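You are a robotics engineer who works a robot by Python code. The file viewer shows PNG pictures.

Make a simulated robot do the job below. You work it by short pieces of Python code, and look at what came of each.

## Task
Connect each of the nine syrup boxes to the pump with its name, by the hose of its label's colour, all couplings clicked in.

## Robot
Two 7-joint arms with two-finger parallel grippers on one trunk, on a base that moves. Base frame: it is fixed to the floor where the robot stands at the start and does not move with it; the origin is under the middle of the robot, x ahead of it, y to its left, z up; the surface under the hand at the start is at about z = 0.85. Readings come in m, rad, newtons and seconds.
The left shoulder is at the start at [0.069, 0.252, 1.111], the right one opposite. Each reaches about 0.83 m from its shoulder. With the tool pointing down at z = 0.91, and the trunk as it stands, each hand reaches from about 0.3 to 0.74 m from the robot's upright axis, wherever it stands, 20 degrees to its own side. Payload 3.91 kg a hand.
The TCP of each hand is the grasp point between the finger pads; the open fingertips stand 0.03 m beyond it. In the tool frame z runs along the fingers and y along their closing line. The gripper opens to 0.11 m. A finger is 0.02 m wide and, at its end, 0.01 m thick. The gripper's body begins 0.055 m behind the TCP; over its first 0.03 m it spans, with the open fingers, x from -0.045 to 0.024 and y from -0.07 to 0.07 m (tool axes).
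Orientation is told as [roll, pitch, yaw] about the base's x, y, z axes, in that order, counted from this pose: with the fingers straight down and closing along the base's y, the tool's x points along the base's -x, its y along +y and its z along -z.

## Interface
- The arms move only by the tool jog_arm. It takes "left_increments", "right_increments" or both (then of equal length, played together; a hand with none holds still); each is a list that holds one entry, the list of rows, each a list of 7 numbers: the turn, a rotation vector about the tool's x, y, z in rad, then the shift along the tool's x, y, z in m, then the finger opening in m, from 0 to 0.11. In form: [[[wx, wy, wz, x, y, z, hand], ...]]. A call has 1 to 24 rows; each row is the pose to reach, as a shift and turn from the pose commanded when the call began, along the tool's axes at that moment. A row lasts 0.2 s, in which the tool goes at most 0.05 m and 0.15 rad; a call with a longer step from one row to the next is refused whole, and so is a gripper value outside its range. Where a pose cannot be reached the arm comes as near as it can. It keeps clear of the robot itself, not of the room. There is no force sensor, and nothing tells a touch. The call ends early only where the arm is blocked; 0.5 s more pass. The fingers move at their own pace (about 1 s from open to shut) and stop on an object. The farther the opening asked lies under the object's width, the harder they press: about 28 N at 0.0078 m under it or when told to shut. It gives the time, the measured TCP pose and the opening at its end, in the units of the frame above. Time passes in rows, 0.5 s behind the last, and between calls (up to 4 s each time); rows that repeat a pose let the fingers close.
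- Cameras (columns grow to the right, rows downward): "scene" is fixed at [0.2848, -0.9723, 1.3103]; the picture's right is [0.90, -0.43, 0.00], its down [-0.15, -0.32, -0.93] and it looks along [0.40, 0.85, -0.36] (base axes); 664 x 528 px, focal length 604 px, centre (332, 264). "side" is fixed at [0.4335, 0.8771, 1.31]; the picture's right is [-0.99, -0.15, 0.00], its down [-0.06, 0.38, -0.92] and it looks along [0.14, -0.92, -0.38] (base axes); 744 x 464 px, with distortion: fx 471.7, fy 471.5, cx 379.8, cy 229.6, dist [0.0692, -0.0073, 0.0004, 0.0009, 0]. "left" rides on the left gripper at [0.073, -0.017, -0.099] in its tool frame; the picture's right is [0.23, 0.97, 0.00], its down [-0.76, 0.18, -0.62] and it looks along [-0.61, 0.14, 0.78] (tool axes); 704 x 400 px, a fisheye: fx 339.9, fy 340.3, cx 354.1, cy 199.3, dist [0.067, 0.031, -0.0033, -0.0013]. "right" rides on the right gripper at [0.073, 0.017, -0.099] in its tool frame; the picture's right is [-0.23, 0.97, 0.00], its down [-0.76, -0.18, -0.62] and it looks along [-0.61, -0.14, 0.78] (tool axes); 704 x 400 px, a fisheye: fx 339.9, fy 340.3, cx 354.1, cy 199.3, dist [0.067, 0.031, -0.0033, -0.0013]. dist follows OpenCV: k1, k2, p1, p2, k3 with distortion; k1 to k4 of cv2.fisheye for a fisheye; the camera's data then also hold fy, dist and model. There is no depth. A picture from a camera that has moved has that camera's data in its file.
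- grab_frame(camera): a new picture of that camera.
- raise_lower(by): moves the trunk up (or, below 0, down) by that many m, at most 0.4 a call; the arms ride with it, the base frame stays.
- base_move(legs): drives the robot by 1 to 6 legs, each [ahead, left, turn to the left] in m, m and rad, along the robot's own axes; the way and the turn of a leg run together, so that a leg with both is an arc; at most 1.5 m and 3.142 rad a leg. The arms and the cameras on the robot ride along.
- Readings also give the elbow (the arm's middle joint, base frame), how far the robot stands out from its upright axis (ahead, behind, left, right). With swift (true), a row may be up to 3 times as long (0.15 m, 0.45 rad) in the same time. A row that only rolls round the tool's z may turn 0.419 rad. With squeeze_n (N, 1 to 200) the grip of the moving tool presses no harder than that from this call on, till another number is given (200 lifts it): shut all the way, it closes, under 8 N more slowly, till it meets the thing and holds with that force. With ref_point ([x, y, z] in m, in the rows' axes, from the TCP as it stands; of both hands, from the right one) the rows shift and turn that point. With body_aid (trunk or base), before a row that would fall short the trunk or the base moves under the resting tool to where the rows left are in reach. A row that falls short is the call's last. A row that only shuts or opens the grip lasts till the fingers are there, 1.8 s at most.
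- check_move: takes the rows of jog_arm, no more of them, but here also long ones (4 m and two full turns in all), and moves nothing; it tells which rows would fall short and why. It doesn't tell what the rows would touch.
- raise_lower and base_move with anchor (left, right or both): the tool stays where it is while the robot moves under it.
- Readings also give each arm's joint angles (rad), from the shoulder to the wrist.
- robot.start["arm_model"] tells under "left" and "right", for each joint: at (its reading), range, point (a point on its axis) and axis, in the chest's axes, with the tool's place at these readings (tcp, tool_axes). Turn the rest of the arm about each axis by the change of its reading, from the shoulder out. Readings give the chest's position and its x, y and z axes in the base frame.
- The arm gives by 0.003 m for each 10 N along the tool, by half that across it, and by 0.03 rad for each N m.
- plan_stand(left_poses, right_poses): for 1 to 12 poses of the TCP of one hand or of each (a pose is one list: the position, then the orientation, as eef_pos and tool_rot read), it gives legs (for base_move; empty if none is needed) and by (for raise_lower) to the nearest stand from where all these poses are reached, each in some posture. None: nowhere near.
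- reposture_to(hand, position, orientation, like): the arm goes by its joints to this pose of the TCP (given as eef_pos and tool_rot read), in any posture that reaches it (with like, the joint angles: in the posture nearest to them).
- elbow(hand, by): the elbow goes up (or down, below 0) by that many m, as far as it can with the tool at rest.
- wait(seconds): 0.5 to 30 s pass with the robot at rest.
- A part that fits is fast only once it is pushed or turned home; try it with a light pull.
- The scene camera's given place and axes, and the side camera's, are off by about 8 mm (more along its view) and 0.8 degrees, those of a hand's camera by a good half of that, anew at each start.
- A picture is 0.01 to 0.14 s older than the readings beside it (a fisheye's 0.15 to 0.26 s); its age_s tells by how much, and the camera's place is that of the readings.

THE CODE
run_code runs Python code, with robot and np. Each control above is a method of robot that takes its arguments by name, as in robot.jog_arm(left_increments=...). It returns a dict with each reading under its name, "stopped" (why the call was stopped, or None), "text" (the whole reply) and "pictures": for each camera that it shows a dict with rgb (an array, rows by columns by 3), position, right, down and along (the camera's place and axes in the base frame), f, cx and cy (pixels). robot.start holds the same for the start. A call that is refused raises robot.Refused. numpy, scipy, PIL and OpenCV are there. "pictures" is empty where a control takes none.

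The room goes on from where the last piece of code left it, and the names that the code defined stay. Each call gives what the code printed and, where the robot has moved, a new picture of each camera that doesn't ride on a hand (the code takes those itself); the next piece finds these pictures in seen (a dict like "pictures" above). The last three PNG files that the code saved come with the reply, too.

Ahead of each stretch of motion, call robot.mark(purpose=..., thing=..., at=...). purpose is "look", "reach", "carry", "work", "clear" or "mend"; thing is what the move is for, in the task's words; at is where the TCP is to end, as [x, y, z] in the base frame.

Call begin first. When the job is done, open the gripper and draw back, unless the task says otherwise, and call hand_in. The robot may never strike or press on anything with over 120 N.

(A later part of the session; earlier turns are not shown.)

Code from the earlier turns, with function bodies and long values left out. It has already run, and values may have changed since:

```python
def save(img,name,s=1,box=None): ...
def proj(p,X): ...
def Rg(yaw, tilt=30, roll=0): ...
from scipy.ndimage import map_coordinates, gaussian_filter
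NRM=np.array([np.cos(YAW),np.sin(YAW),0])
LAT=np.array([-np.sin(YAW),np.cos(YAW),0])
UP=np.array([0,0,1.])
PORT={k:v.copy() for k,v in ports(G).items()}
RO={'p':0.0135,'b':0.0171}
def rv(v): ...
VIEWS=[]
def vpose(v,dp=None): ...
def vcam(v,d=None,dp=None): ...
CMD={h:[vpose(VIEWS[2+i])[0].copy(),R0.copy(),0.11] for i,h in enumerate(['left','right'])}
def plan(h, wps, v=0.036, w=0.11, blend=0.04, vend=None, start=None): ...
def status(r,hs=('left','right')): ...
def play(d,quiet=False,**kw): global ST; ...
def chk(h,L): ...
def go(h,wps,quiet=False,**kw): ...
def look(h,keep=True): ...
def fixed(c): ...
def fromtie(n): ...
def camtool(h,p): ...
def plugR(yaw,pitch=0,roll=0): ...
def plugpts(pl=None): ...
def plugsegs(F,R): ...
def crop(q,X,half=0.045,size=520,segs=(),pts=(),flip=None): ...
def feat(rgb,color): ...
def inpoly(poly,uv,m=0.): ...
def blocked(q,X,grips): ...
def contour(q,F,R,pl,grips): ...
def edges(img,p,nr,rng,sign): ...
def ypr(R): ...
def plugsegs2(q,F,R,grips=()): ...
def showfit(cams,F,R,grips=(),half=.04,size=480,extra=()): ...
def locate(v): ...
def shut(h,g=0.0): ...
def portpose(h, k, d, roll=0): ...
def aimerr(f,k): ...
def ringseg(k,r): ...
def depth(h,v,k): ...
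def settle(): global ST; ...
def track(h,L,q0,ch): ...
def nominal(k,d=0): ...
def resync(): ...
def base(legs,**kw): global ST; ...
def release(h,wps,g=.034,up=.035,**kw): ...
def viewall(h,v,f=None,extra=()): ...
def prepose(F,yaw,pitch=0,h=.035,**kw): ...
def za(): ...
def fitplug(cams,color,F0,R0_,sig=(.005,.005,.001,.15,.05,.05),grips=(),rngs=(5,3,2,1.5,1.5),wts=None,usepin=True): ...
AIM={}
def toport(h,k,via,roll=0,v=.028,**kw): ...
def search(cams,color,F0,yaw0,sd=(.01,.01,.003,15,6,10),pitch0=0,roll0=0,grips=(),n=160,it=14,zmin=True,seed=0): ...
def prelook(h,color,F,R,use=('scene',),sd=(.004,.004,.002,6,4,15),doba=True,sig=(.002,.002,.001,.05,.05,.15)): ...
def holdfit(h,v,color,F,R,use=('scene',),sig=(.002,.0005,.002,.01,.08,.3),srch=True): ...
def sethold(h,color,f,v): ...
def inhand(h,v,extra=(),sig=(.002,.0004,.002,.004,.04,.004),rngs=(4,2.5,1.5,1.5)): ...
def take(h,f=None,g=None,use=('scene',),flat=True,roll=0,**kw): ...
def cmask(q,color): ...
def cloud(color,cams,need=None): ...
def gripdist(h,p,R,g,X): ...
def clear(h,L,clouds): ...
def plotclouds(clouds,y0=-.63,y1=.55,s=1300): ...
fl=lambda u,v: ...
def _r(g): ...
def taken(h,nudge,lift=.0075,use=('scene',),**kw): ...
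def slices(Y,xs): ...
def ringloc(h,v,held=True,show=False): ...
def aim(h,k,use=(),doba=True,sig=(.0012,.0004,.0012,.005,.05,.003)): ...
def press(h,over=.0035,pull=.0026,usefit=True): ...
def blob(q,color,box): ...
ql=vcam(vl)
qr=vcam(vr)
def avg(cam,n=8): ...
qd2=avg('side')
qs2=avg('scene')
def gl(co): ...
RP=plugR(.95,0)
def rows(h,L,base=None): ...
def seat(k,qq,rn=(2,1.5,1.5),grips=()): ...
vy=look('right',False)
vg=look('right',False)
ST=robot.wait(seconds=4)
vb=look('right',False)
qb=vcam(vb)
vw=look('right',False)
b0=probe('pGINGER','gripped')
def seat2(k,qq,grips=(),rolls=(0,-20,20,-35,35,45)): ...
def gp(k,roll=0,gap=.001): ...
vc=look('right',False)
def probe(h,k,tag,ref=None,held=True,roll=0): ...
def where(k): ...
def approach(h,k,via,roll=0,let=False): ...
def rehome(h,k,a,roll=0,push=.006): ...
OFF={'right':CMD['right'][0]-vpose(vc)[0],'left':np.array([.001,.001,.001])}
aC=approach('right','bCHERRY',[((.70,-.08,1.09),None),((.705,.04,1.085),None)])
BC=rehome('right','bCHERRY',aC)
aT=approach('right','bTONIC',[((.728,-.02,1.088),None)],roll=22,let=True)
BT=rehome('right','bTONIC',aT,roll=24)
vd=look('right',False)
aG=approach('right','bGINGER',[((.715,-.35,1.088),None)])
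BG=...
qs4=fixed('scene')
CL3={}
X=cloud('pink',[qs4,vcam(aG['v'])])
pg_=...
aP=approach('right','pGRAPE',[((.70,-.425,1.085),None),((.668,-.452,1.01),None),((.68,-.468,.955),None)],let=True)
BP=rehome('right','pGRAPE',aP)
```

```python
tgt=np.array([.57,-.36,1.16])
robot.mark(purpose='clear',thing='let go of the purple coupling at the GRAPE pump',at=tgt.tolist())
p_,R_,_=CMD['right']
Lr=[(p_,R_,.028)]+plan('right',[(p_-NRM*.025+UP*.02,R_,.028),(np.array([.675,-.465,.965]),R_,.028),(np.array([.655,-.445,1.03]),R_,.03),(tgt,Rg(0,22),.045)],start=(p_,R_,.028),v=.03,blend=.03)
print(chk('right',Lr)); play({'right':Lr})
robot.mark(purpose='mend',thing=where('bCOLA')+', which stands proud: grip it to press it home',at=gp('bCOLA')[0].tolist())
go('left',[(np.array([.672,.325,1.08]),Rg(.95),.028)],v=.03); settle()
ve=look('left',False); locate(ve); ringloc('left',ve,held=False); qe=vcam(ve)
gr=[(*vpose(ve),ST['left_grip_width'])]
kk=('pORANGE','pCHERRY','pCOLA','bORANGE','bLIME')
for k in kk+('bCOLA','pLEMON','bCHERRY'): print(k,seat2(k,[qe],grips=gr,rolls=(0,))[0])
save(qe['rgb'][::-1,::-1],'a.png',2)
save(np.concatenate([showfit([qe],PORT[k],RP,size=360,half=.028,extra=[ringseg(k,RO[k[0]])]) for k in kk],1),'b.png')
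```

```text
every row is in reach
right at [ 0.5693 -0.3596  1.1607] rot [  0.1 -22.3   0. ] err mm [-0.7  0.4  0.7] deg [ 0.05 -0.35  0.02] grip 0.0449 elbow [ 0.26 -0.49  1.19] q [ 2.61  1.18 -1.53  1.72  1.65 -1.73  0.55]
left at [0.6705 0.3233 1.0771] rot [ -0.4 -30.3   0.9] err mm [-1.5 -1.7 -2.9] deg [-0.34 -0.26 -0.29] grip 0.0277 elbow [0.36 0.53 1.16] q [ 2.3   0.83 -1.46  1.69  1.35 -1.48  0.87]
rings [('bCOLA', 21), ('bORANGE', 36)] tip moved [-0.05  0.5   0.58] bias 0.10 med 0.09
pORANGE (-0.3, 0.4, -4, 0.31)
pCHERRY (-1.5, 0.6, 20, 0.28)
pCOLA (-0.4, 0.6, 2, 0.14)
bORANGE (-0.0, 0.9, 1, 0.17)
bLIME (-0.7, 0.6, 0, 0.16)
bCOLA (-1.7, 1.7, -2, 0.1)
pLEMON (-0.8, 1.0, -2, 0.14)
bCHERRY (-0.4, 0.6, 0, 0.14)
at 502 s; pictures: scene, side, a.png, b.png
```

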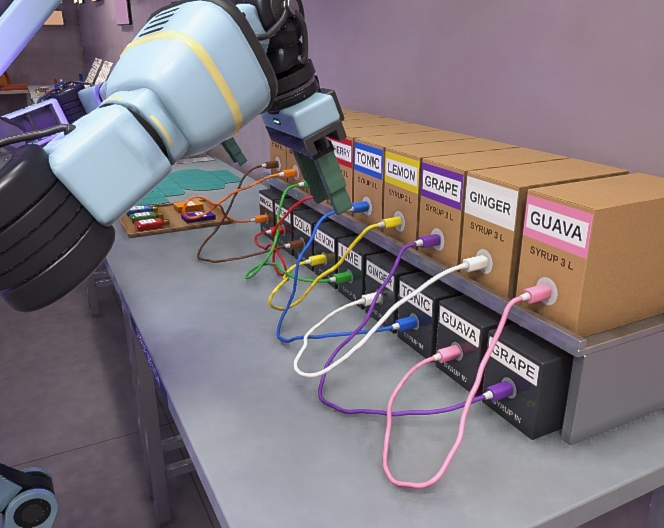

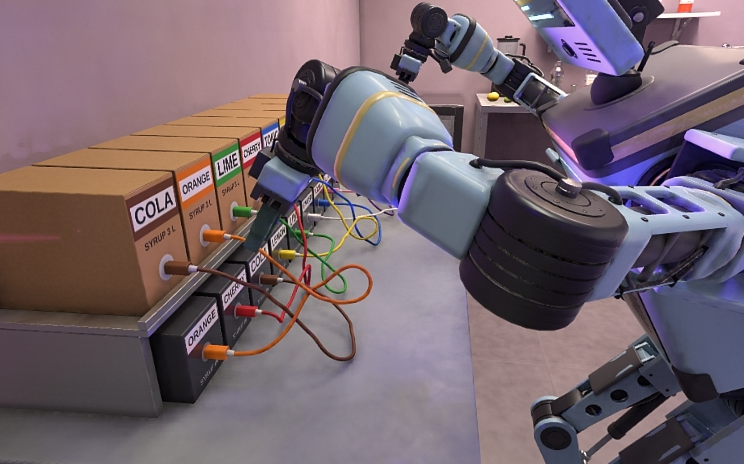

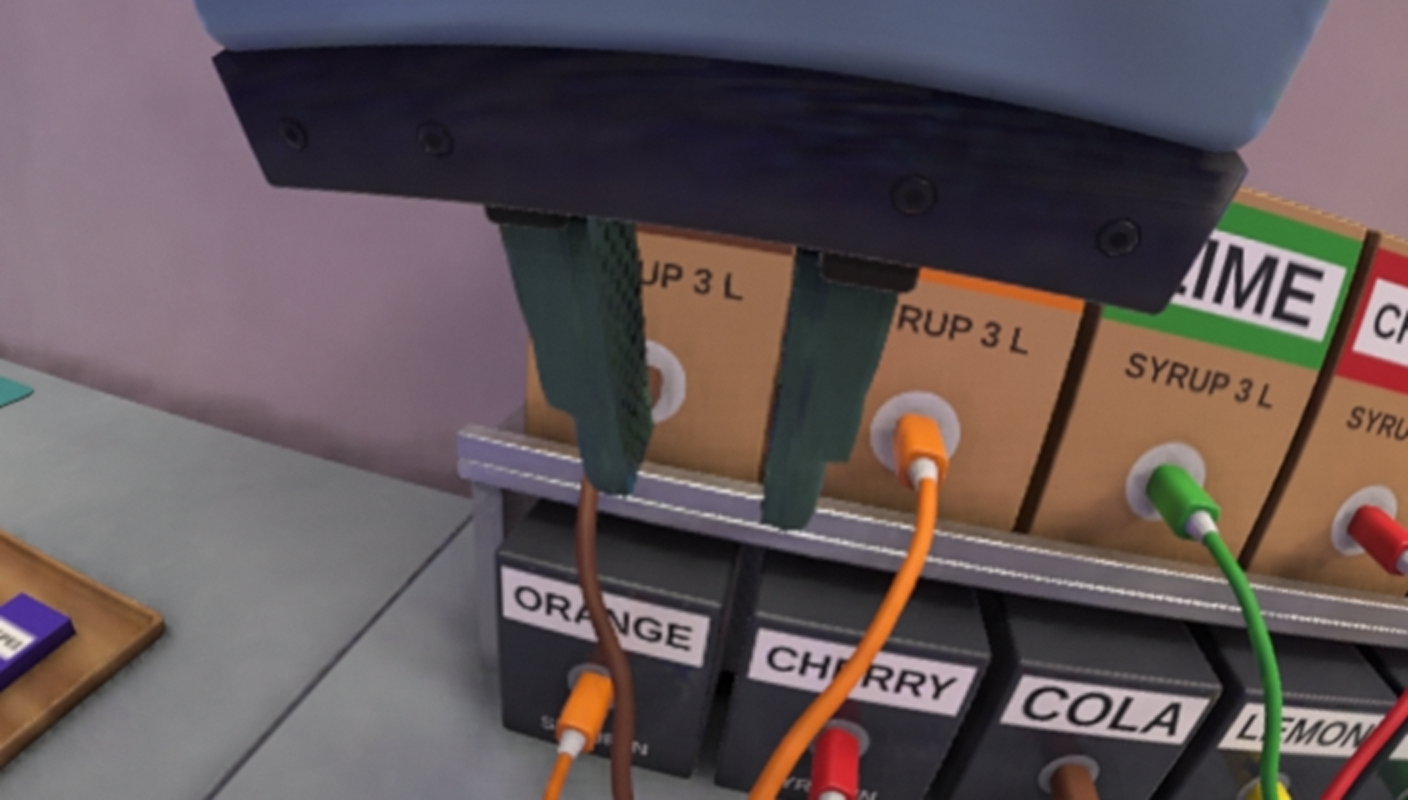

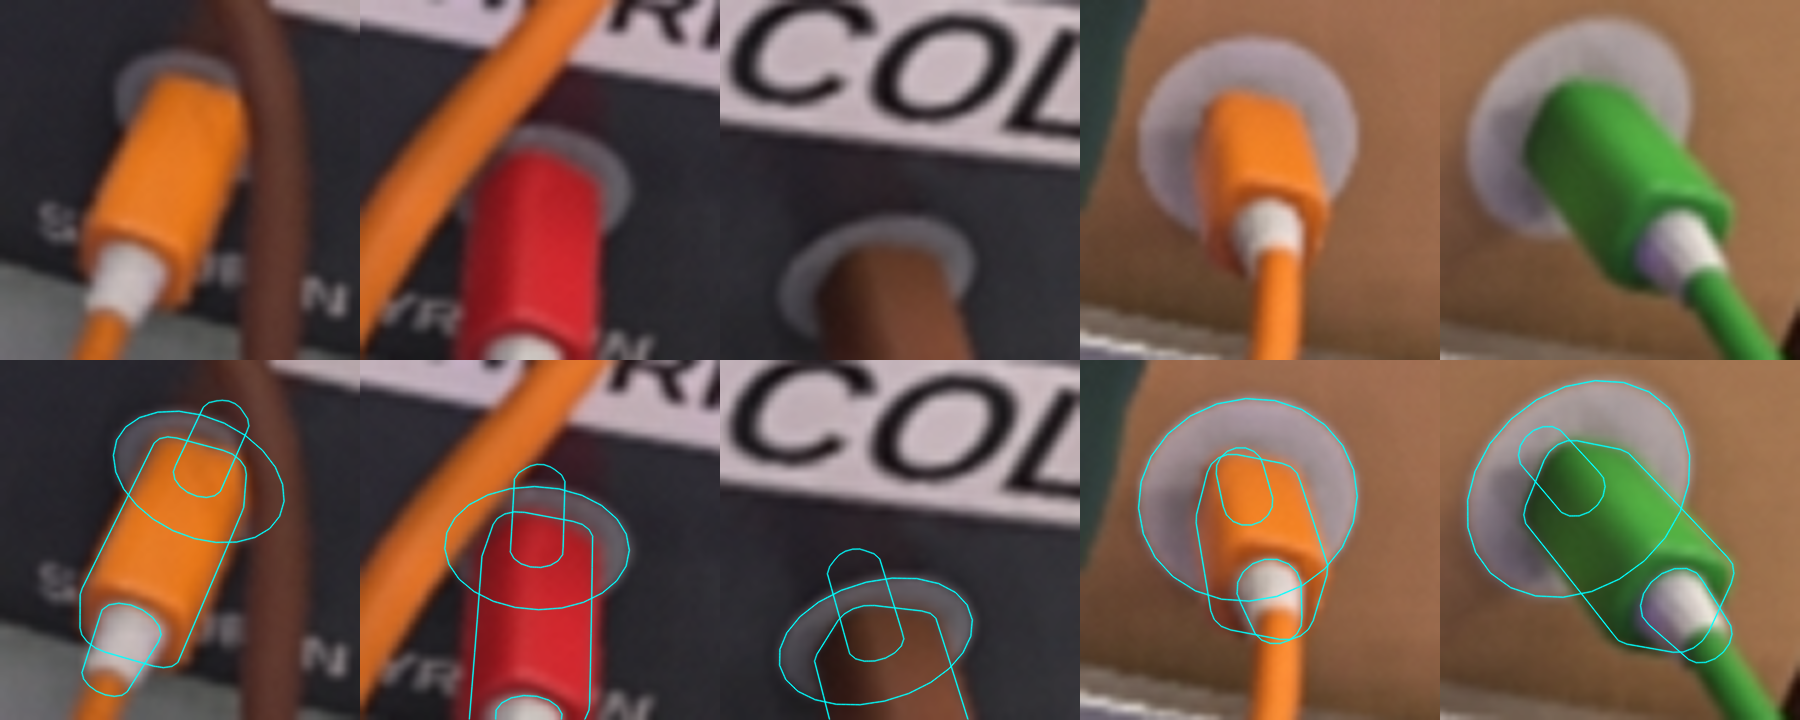

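```python
def collar(q,k):
    a=q['rgb'].astype(float); img=a.min(2)            # white stands out against every colour in the smallest channel
    s=np.arange(.022,.050,.0001); pr=[]
    for dy,dz in ((0,0),(0,.0012),(0,-.0008),(.001,0),(-.001,0)):
        uv=proj(q,PORT[k]-NRM*s[:,None]+LAT*dy+UP*dz); pr.append(map_coordinates(img,[uv[:,1],uv[:,0]],order=3,mode='nearest'))
    pr=np.mean(pr,0); i=np.argmax(pr*((s>.028)&(s<.042))); hi=pr[i]; lo1=pr[:i].min(); lo2=pr[i:].min()
    l=i
    while l>0 and pr[l]>(hi+lo1)/2: l-=1
    r=i
    while r<len(s)-1 and pr[r]>(hi+lo2)/2: r+=1
    return round(s[l]*1e3,1),round(s[r]*1e3,1),round((s[l]+s[r])*500,1)
qd5=avg('side')
for k in ('bCOLA','bORANGE','bLIME','bCHERRY','bTONIC','pORANGE','pCHERRY','pCOLA','pLEMON'): print(k,'side before',collar(qd2,k),'now',collar(qd5,k))
for n_,q_,ks_ in (('ql',ql,('pORANGE','pCHERRY','pCOLA','pLEMON','pLIME')),('ve',qe,('pORANGE','pCHERRY')),('vb',qb,('pLEMON','pLIME'))):
    print(n_,[(k,collar(q_,k)) for k in ks_])
RR=RP@rv([np.radians(21),0,0])
save(np.concatenate([showfit([q_],PORT['pCHERRY'],RR,size=400,half=.032,extra=[ringseg('pCHERRY',RO['p'])]) for q_ in (qe,vcam(vy),ql,qd5)],1),'b.png')
```

```text
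bCOLA side before (np.float64(29.1), np.float64(40.3), np.float64(34.7)) now (np.float64(29.1), np.float64(40.3), np.float64(34.7))
bORANGE side before (np.float64(28.5), np.float64(39.3), np.float64(33.9)) now (np.float64(28.5), np.float64(39.3), np.float64(33.9))
bLIME side before (np.float64(29.4), np.float64(39.7), np.float64(34.5)) now (np.float64(29.2), np.float64(40.7), np.float64(34.9))
bCHERRY side before (np.float64(29.5), np.float64(41.0), np.float64(35.2)) now (np.float64(35.7), np.float64(42.0), np.float64(38.8))
bTONIC side before (np.float64(30.3), np.float64(40.8), np.float64(35.5)) now (np.float64(27.7), np.float64(41.7), np.float64(34.7))
pORANGE side before (np.float64(28.6), np.float64(39.6), np.float64(34.1)) now (np.float64(28.7), np.float64(39.6), np.float64(34.1))
pCHERRY side before (np.float64(28.7), np.float64(39.2), np.float64(33.9)) now (np.float64(28.7), np.float64(39.1), np.float64(33.9))
pCOLA side before (np.float64(28.5), np.float64(39.4), np.float64(33.9)) now (np.float64(28.6), np.float64(39.6), np.float64(34.1))
pLEMON side before (np.float64(30.5), np.float64(41.5), np.float64(36.0)) now (np.float64(29.4), np.float64(47.1), np.float64(38.2))
ql [('pORANGE', (np.float64(27.3), np.float64(40.4), np.float64(33.8))), ('pCHERRY', (np.float64(28.0), np.float64(40.4), np.float64(34.2))), ('pCOLA', (np.float64(27.5), np.float64(39.5), np.float64(33.5))), ('pLEMON', (np.float64(29.8), np.float64(41.5), np.float64(35.6))), ('pLIME', (np.float64(28.0), np.float64(39.3), np.float64(33.6)))]
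ve [('pORANGE', (np.float64(26.9), np.float64(38.7), np.float64(32.8))), ('pCHERRY', (np.float64(27.1), np.float64(44.2), np.float64(35.6)))]
vb [('pLEMON', (np.float64(27.5), np.float64(42.0), np.float64(34.7))), ('pLIME', (np.float64(26.8), np.float64(38.3), np.float64(32.5)))]
at 502 s; pictures: b.png
```

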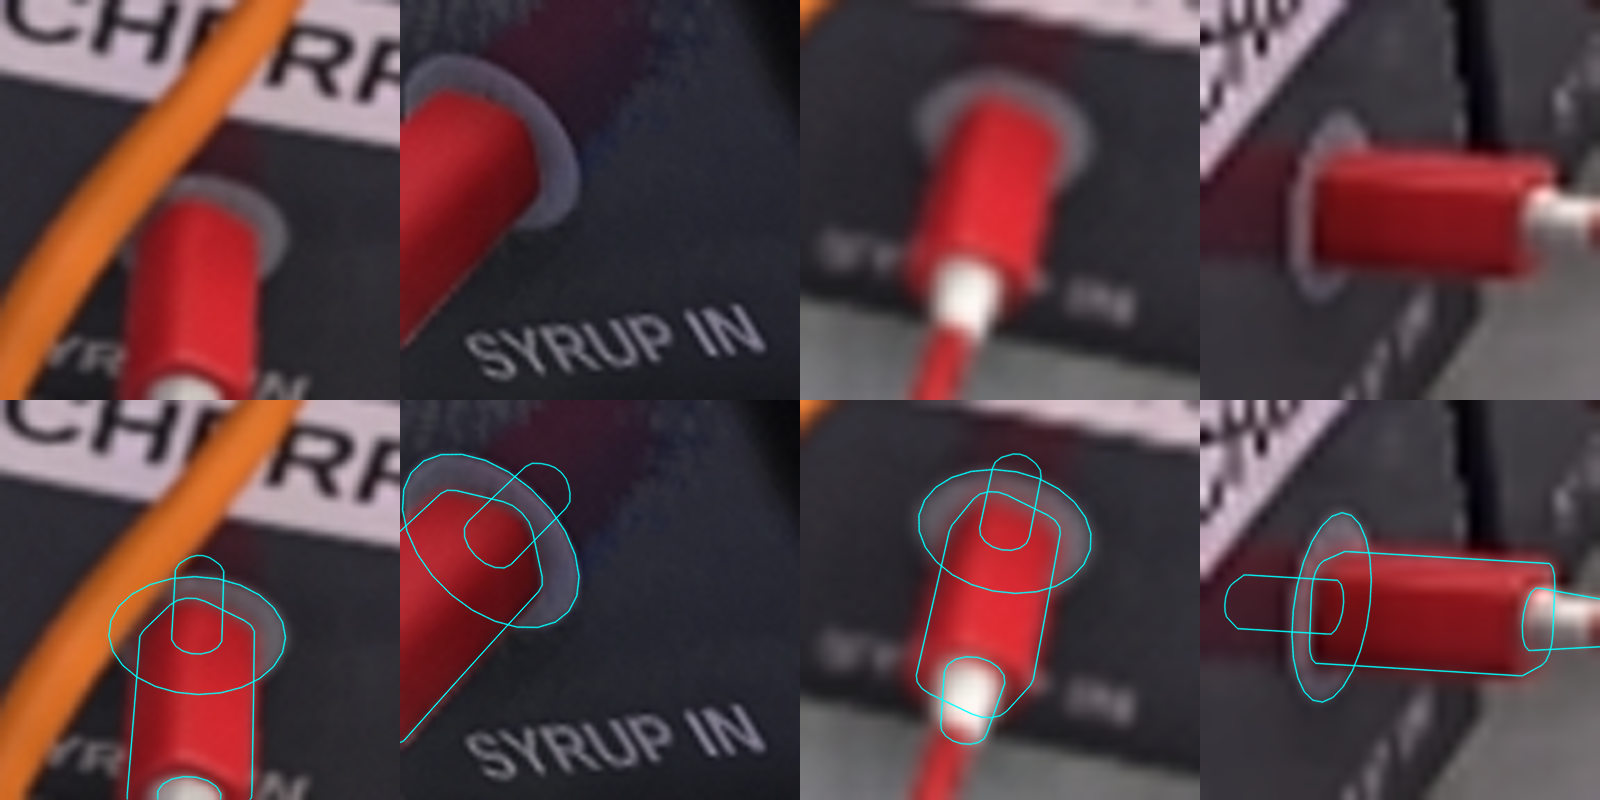

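```python
VV=dict(vy=vy,vg=vg,vb=vb,vw=vw,b0=b0['v'],vc=vc,aC=aC['v'],BC=BC[0]['v'],aT=aT['v'],BT=BT[0]['v'],vd=vd,aG=aG['v'],BG=BG[0]['v'],aP=aP['v'],BP=BP[0]['v'],ve=ve,aimL=AIM['left']['v'],aimL2=AIM['left']['v2'],V14=VIEWS[14],V13=VIEWS[13])
SETS=[('bLIME',0,'BC aC vb aimL aimL2 V14'),('bGRAPE',0,'BG aG aT vb'),('bGUAVA',0,'BG aG vc vd'),('bLEMON',-20,'BC aC aT vb'),('bCHERRY',0,'aT BT'),('bCHERRY',0,'vb aC'),('bTONIC',27,'vd'),('bTONIC',27,'vc aC BC'),('bCOLA',0,'aimL aimL2'),('bORANGE',0,'ve'),('pLIME',0,'vy vg vw b0 vb V14'),('pTONIC',0,'vw b0 vc vd'),('pGUAVA',-66,'aP BP b0 vc vd')]
for k,r_,ns in SETS:
    qq=[vcam(VV[n_]) for n_ in ns.split()]
    s_,f_=seat2(k,qq,rolls=(r_,))
    # collar position along the fitted axis, in the oblique views
    sv=PORT[k].copy(); cs_=[]
    for q_ in qq:
        a_=q_['rgb'].astype(float).min(2); s=np.arange(.020,.050,.0001); ax_=f_['R'][:,0]; F_=f_['F']-ax_*((f_['F']-PORT[k])@NRM)
        uv=proj(q_,F_-ax_*s[:,None]); pr=map_coordinates(a_,[uv[:,1],uv[:,0]],order=3,mode='nearest')
        w=(q_['position']-PORT[k]+NRM*.03); w/=np.linalg.norm(w); cot=-(w@ax_)/np.sqrt(1-(w@ax_)**2)
        g_=np.gradient(gaussian_filter(pr,3)); i=np.argmax(g_*(s<.033)); j=np.argmin(g_*(s>.033))
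        cs_.append((round(float(s[i]*1e3+4.5*cot),1),round(float(s[j]*1e3+2.6*cot),1)))
    print(k,ns,s_,ypr(f_['R']),cs_)
```

```text
bLIME BC aC vb aimL aimL2 V14 (-0.0, 0.1, 0, 0.23) [ 1.2  1.3 -0.1] [(30.1, 40.0), (30.1, 40.4), (30.0, 40.1), (29.5, 40.1), (29.8, 40.2), (29.6, 40.5)]
bGRAPE BG aG aT vb (-0.4, 0.1, -1, 0.18) [ 2.1  0.1 -1. ] [(30.5, 40.9), (30.4, 40.2), (30.1, 40.2), (30.1, 40.3)]
bGUAVA BG aG vc vd (-0.5, 0.3, 2, 0.2) [1.3 0.6 1.5] [(26.6, 40.8), (31.0, 40.3), (31.9, 40.4), (31.5, 40.7)]
bLEMON BC aC aT vb (-0.1, 0.2, -22, 0.27) [  1.4   1.3 -21.8] [(30.8, 40.1), (30.9, 40.2), (29.8, 39.6), (29.0, 38.5)]
bCHERRY aT BT (-0.4, 0.3, 2, 0.16) [1.1 1.  1.5] [(30.5, 41.3), (30.3, 41.0)]
bCHERRY vb aC (-0.7, 0.4, -1, 0.11) [-0.9  0.7 -0.8] [(30.3, 41.5), (30.6, 42.2)]
bTONIC vd (0.1, 0.5, 27, 0.11) [ 1.4  0.2 27.2] [(29.9, 40.2)]
bTONIC vc aC BC (-1.1, 0.1, 25, 0.19) [ 1.1  0.7 25.3] [(30.8, 40.7), (31.0, 41.3), (31.0, 41.3)]
bCOLA aimL aimL2 (-1.2, 0.5, -2, 0.09) [ 1.4  0.6 -1.9] [(30.8, 41.4), (31.0, 41.7)]
bORANGE ve (-0.0, 0.9, 1, 0.17) [1.  0.1 1.1] [(29.7, 41.4)]
pLIME vy vg vw b0 vb V14 (-0.1, 0.1, 0, 0.22) [0.4 0.1 0.5] [(29.9, 40.2), (29.7, 40.1), (30.0, 40.4), (30.1, 40.2), (30.0, 40.3), (30.2, 46.1)]
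pTONIC vw b0 vc vd (-0.2, 0.2, 0, 0.23) [0.3 0.3 0.1] [(30.0, 40.2), (29.9, 40.2), (30.1, 40.2), (30.2, 40.4)]
pGUAVA aP BP b0 vc vd (-0.5, 0.1, -68, 0.25) [  1.6   0.5 -67.6] [(31.0, 40.3), (30.8, 40.2), (31.7, 40.0), (30.6, 40.1), (30.5, 40.2)]
at 502 s; pictures: none, as the robot has not moved
```

```python
OFF['left']=CMD['left'][0]-vpose(ve)[0]
aB=approach('left','bCOLA',[((.712,.362,1.08),None)])
e_=(vpose(aB['v'])[0]-CMD['left'][0]+OFF['left'])*1e3; print(e_.round(1))
if np.abs(e_).max()<3:
    BB=rehome('left','bCOLA',aB)
    print([(k,seat2(k,[vcam(x['v']) for x in (aB,BB[0])]+[vcam(aC['v'])]*(k=='bORANGE'),rolls=(0,))[0]) for k in ('bORANGE','bLIME')])
    save(np.concatenate([showfit([vcam(BB[0]['v'])],PORT[k],RP,size=450,half=.028,extra=[ringseg(k,RO[k[0]])]) for k in ('bORANGE','bLIME')],1),'c.png')
```

```text
left at [0.7389 0.367  1.0705] rot [ -0.7 -30.2   1. ] err mm [-0.3 -0.5 -2.1] deg [-0.59 -0.21 -0.26] grip 0.0277 elbow [0.38 0.52 1.16] q [ 2.25  0.75 -1.44  1.36  1.34 -1.4   0.62]
rings [('bCOLA', 26), ('bORANGE', 37), ('bLIME', 30)] tip moved [-1.3   0.25  0.56] bias -0.01 med 0.11
before bCOLA (-1.2, 0.8, -2, 0.07) 
[ 0.   0.4 -0.1]
left at [0.7611 0.3663 1.0545] rot [ -0.7 -30.2   1. ] err mm [-0.  -1.2 -2.2] deg [-0.59 -0.21 -0.26] grip 0.015 elbow [0.4  0.5  1.14] q [ 2.22  0.7  -1.44  1.25  1.33 -1.36  0.57]
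rings [('bCOLA', 7), ('bORANGE', 37), ('bLIME', 15)] tip moved [-0.37  0.44  0.43] bias 0.01 med 0.09
gripped bCOLA (-1.2, 0.8, -1, 0.17) 
rings [('bCOLA', 7), ('bORANGE', 37), ('bLIME', 13)] tip moved [-0.92  0.29  0.39] bias 0.00 med 0.08
pressed bCOLA (0.5, 0.8, -2, 0.1) ('cmd', array([ 6., -0.,  0.]), 'hand by rings', array([1.8, 0.1, 0.5]))
rings [('bCOLA', 7), ('bORANGE', 37), ('bLIME', 13)] tip moved [-0.08 -0.15  0.21] bias 0.02 med 0.08
pulled bCOLA (-0.8, 0.8, -1, 0.16) ('cmd', array([-1.6, -0. ,  0. ]), 'hand by rings', array([ 0.6,  0.2, -0. ]))
[('bORANGE', (-0.1, 0.3, 0, 0.19)), ('bLIME', (-0.7, 0.5, 2, 0.15))]
at 510 s; pictures: scene, side, a.png, b.png, c.png
```

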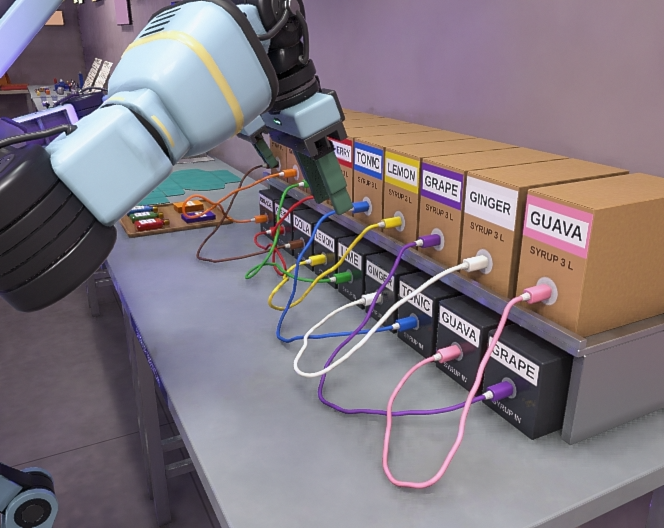

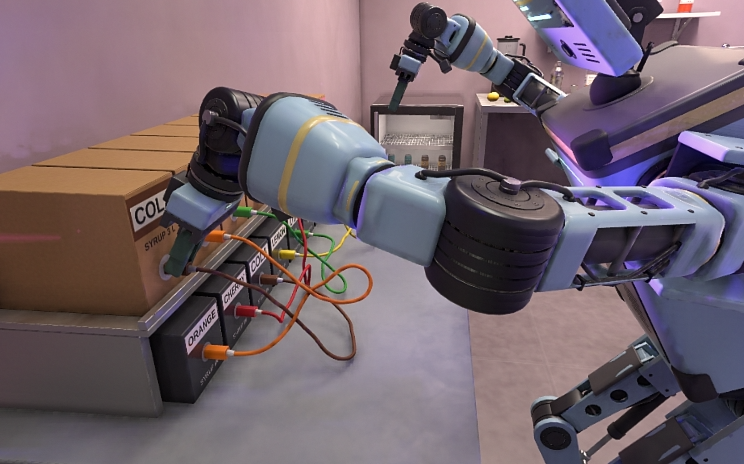

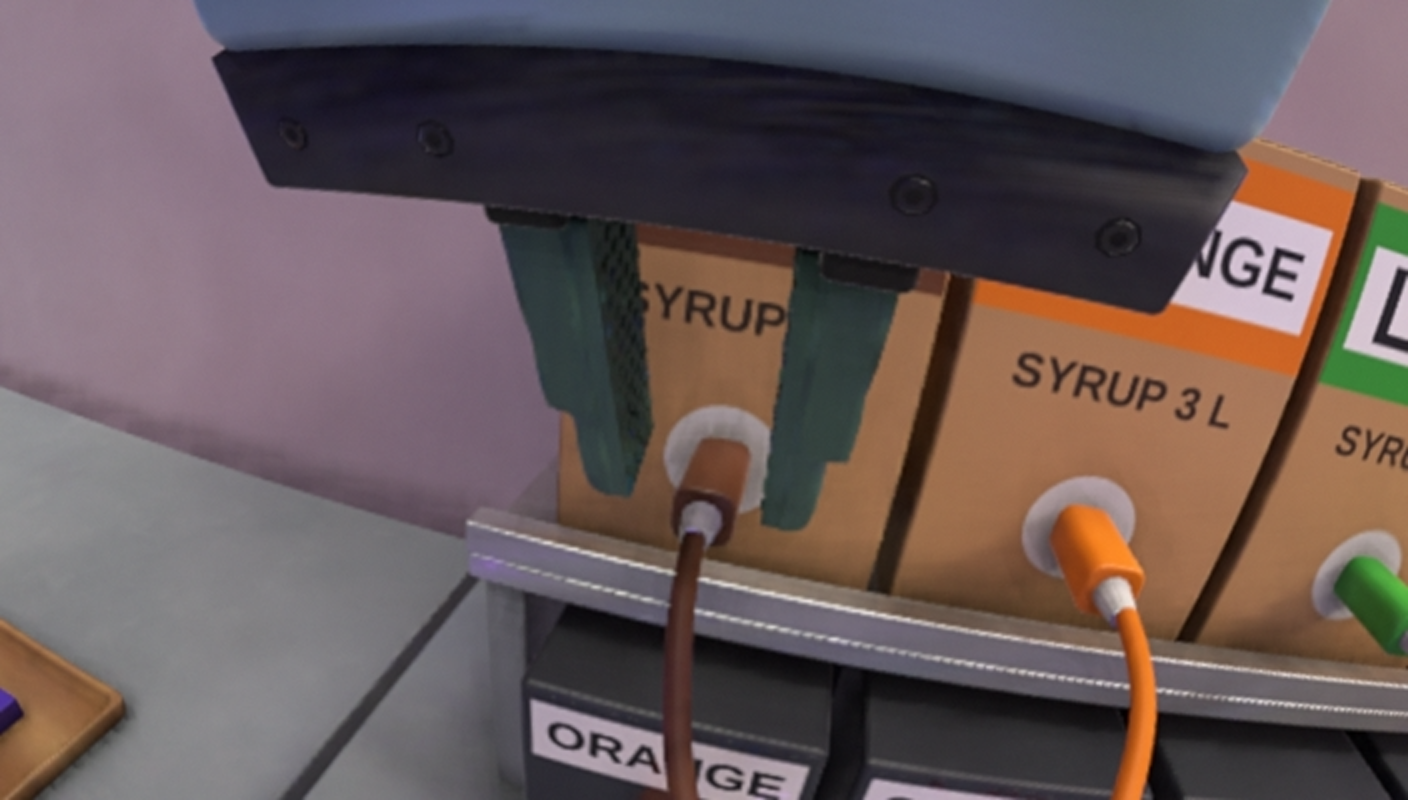

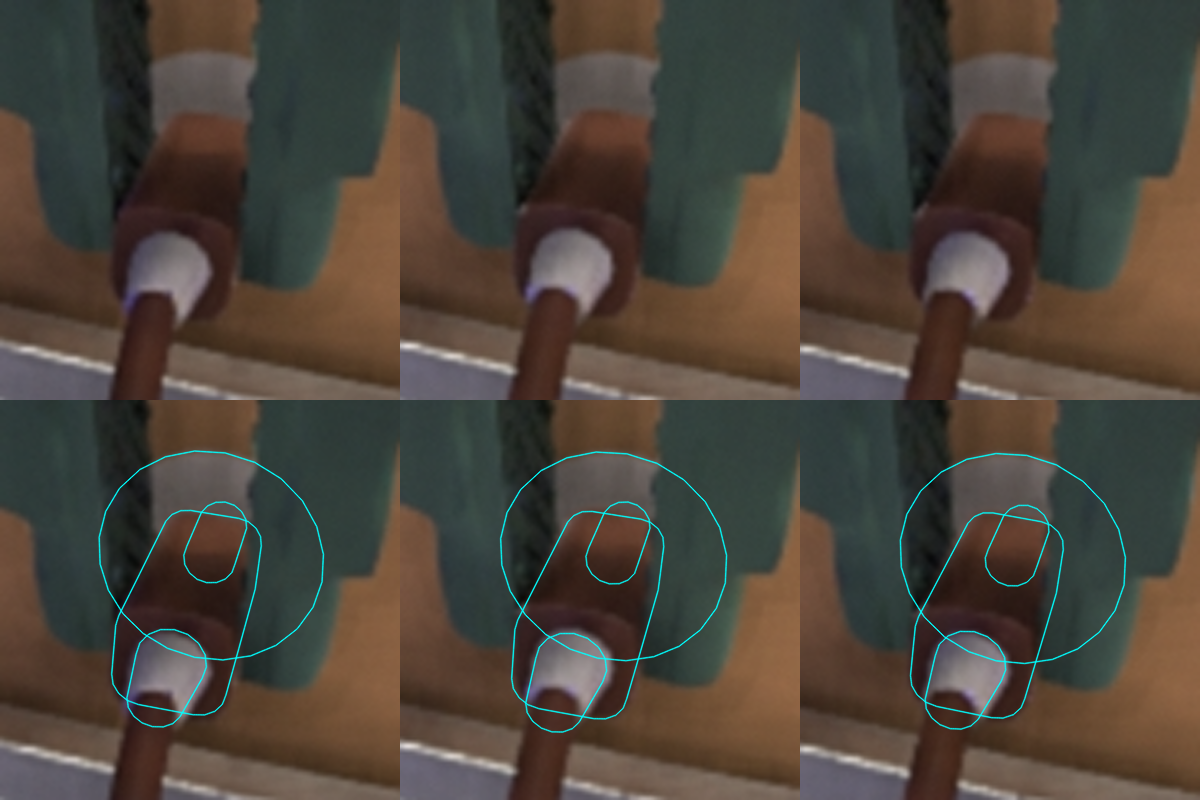

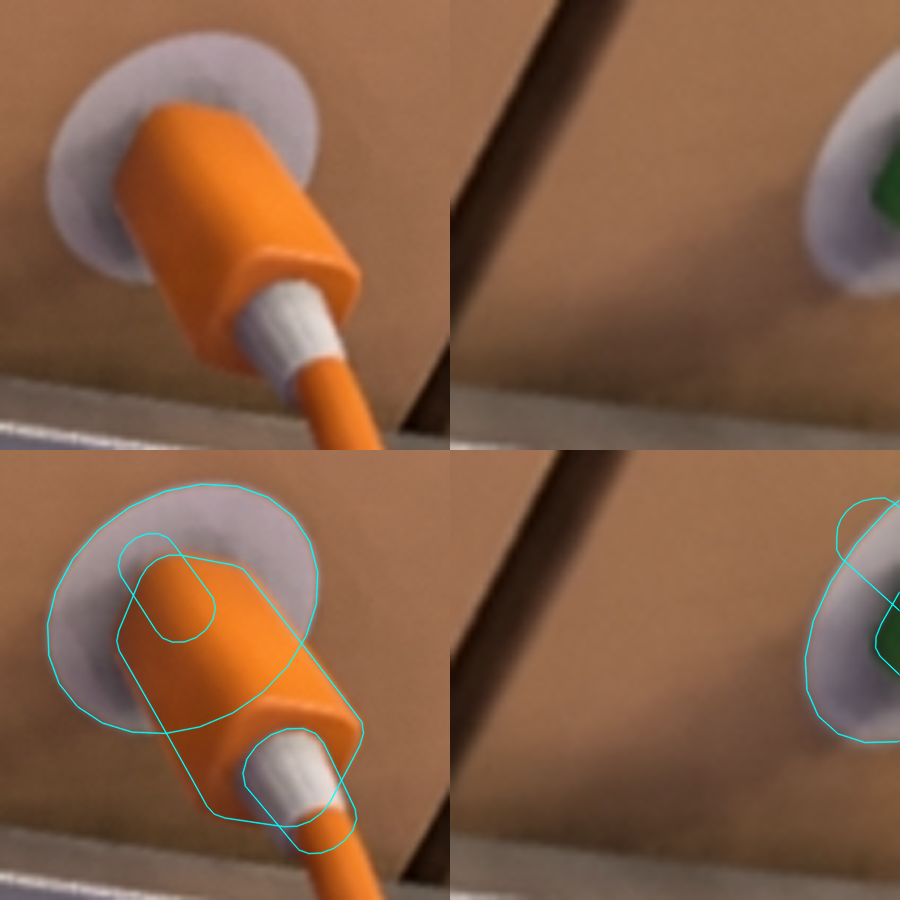

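```python
robot.mark(purpose='work',thing='press the '+where('bCOLA')+' home again and try it with a lighter pull',at=(BB[0]['m']+NRM*.0014).tolist())
play({'left':plan('left',[(BB[0]['c']+NRM*.006,None,0)],v=.004)},quiet=True); settle(); B3=probe('left','bCOLA','pressed',BB[0])
play({'left':plan('left',[(BB[0]['c']-NRM*.0003,None,0)],v=.004)},quiet=True); settle(); B4=probe('left','bCOLA','pulled',BB[0])
```

```text
rings [('bCOLA', 7), ('bORANGE', 36), ('bLIME', 12)] tip moved [-0.76 -0.16 -0.03] bias -0.01 med 0.08
pressed bCOLA (0.1, 0.8, -3, 0.14) ('cmd', array([ 6., -0.,  0.]), 'hand by rings', array([1.3, 0.1, 0.5]))
rings [('bCOLA', 7), ('bORANGE', 37), ('bLIME', 13)] tip moved [-0.53  0.21  0.01] bias -0.01 med 0.08
pulled bCOLA (-0.5, 0.8, -1, 0.16) ('cmd', array([-0.3, -0. ,  0. ]), 'hand by rings', array([ 1.1,  0.2, -0.1]))
at 512 s; pictures: scene, side
```

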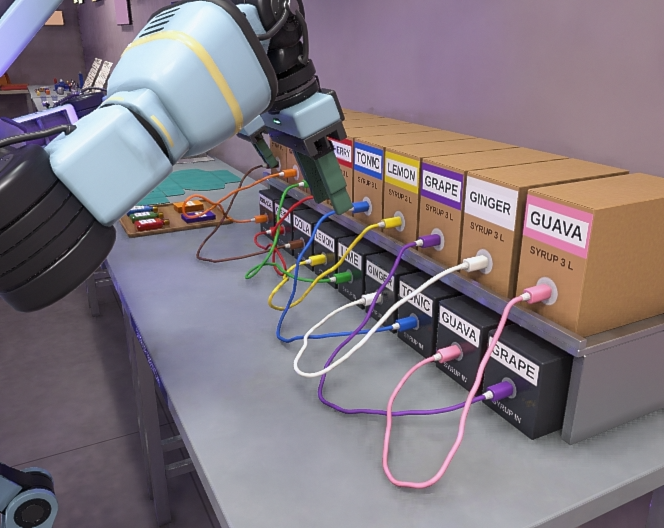

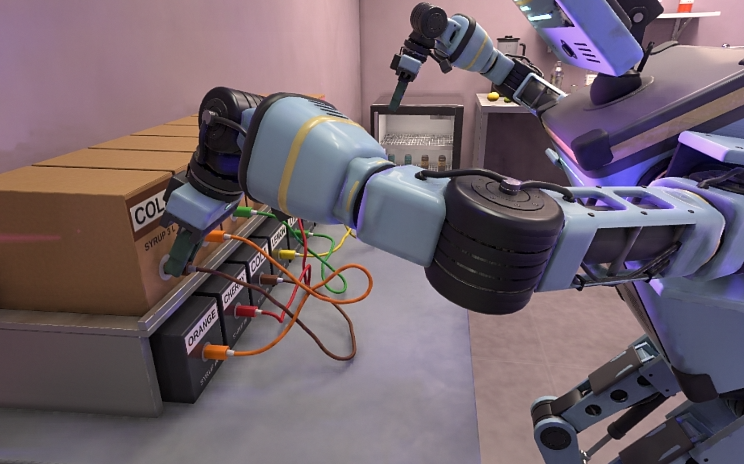

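```python
tgt=np.array([.54,.31,1.18])
robot.mark(purpose='clear',thing='let go of the brown coupling at the COLA box',at=tgt.tolist())
L=release('left',[(np.array([.67,.355,1.13]),Rg(1),.034),(tgt,Rg(0,22),.045)],g=.028)
play({'left':L}); settle()
qd6=avg('side'); qs6=avg('scene')
fl=lambda t:tuple(float(x) for x in t)
for k in ('bCOLA','bORANGE','bLIME','bCHERRY','bTONIC','bLEMON','pORANGE','pCHERRY','pCOLA','pLEMON'): print(k,'side before',fl(collar(qd2,k)),'now',fl(collar(qd6,k)))
for k,r_ in (('bTONIC',27),('bLEMON',-20),('bGRAPE',0),('bGINGER',0),('bGUAVA',0),('pLEMON',0),('pLIME',0),('pGINGER',0),('pTONIC',0),('pGUAVA',-66),('pGRAPE',0)):
    print(k,'scene before',fl(collar(qs2,k)),seat2(k,[qs2],rolls=(r_,))[0][0],'now',fl(collar(qs6,k)),seat2(k,[qs6],rolls=(r_,))[0][0])
save(qd6['rgb'],'a.png',4,box=(120,90,440,420)); save(qs6['rgb'],'b.png',3,box=(100,90,664,510))
vl=look('left',False); vr=look('right',False)
save(np.vstack([vcam(vl)['rgb'][::-1,::-1],vcam(vr)['rgb'][::-1,::-1]]),'c.png',2)
```

```text
left at [0.5382 0.3112 1.1797] rot [ -0.4 -22.   -0.1] err mm [-1.8  1.2 -0.3] deg [-0.37 -0.   -0.26] grip 0.0447 elbow [0.34 0.55 1.21] q [ 2.51  0.89 -1.31  1.9   1.7  -1.83  1.03]
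bCOLA side before (29.1, 40.3, 34.7) now (28.4, 39.3, 33.8)
bORANGE side before (28.5, 39.3, 33.9) now (28.2, 39.3, 33.7)
bLIME side before (29.4, 39.7, 34.5) now (29.0, 39.8, 34.4)
bCHERRY side before (29.5, 41.0, 35.2) now (29.1, 40.2, 34.6)
bTONIC side before (30.3, 40.8, 35.5) now (29.1, 39.4, 34.2)
bLEMON side before (30.6, 39.9, 35.2) now (30.3, 40.1, 35.2)
pORANGE side before (28.6, 39.6, 34.1) now (28.5, 39.5, 34.0)
pCHERRY side before (28.7, 39.2, 33.9) now (28.7, 39.2, 33.9)
pCOLA side before (28.5, 39.4, 33.9) now (28.5, 39.5, 34.0)
pLEMON side before (30.5, 41.5, 36.0) now (29.3, 43.6, 36.4)
bTONIC scene before (28.8, 40.1, 34.4) -1.2 now (27.1, 32.1, 29.6) -0.4
bLEMON scene before (28.9, 40.0, 34.4) -1.6 now (28.3, 40.1, 34.2) -1.6
bGRAPE scene before (26.6, 38.6, 32.6) -0.5 now (26.6, 38.6, 32.6) -0.6
bGINGER scene before (29.0, 46.7, 37.8) -1.5 now (28.3, 48.3, 38.3) -0.7
bGUAVA scene before (26.9, 39.3, 33.1) -0.9 now (27.0, 38.9, 32.9) -1.0
pLEMON scene before (29.4, 41.1, 35.2) -3.4 now (28.3, 40.1, 34.2) -2.4
pLIME scene before (28.1, 39.4, 33.7) -1.1 now (28.2, 39.1, 33.6) -1.2
pGINGER scene before (30.1, 48.8, 39.4) -1.3 now (28.4, 47.8, 38.1) -0.2
pTONIC scene before (27.4, 39.1, 33.2) -1.0 now (27.4, 39.1, 33.2) -1.0
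pGUAVA scene before (27.5, 38.3, 32.9) -0.8 now (27.4, 38.3, 32.8) -0.8
pGRAPE scene before (27.4, 39.6, 33.5) -1.3 now (26.9, 39.0, 32.9) -0.9
at 516 s; pictures: scene, side, a.png, b.png, c.png
```

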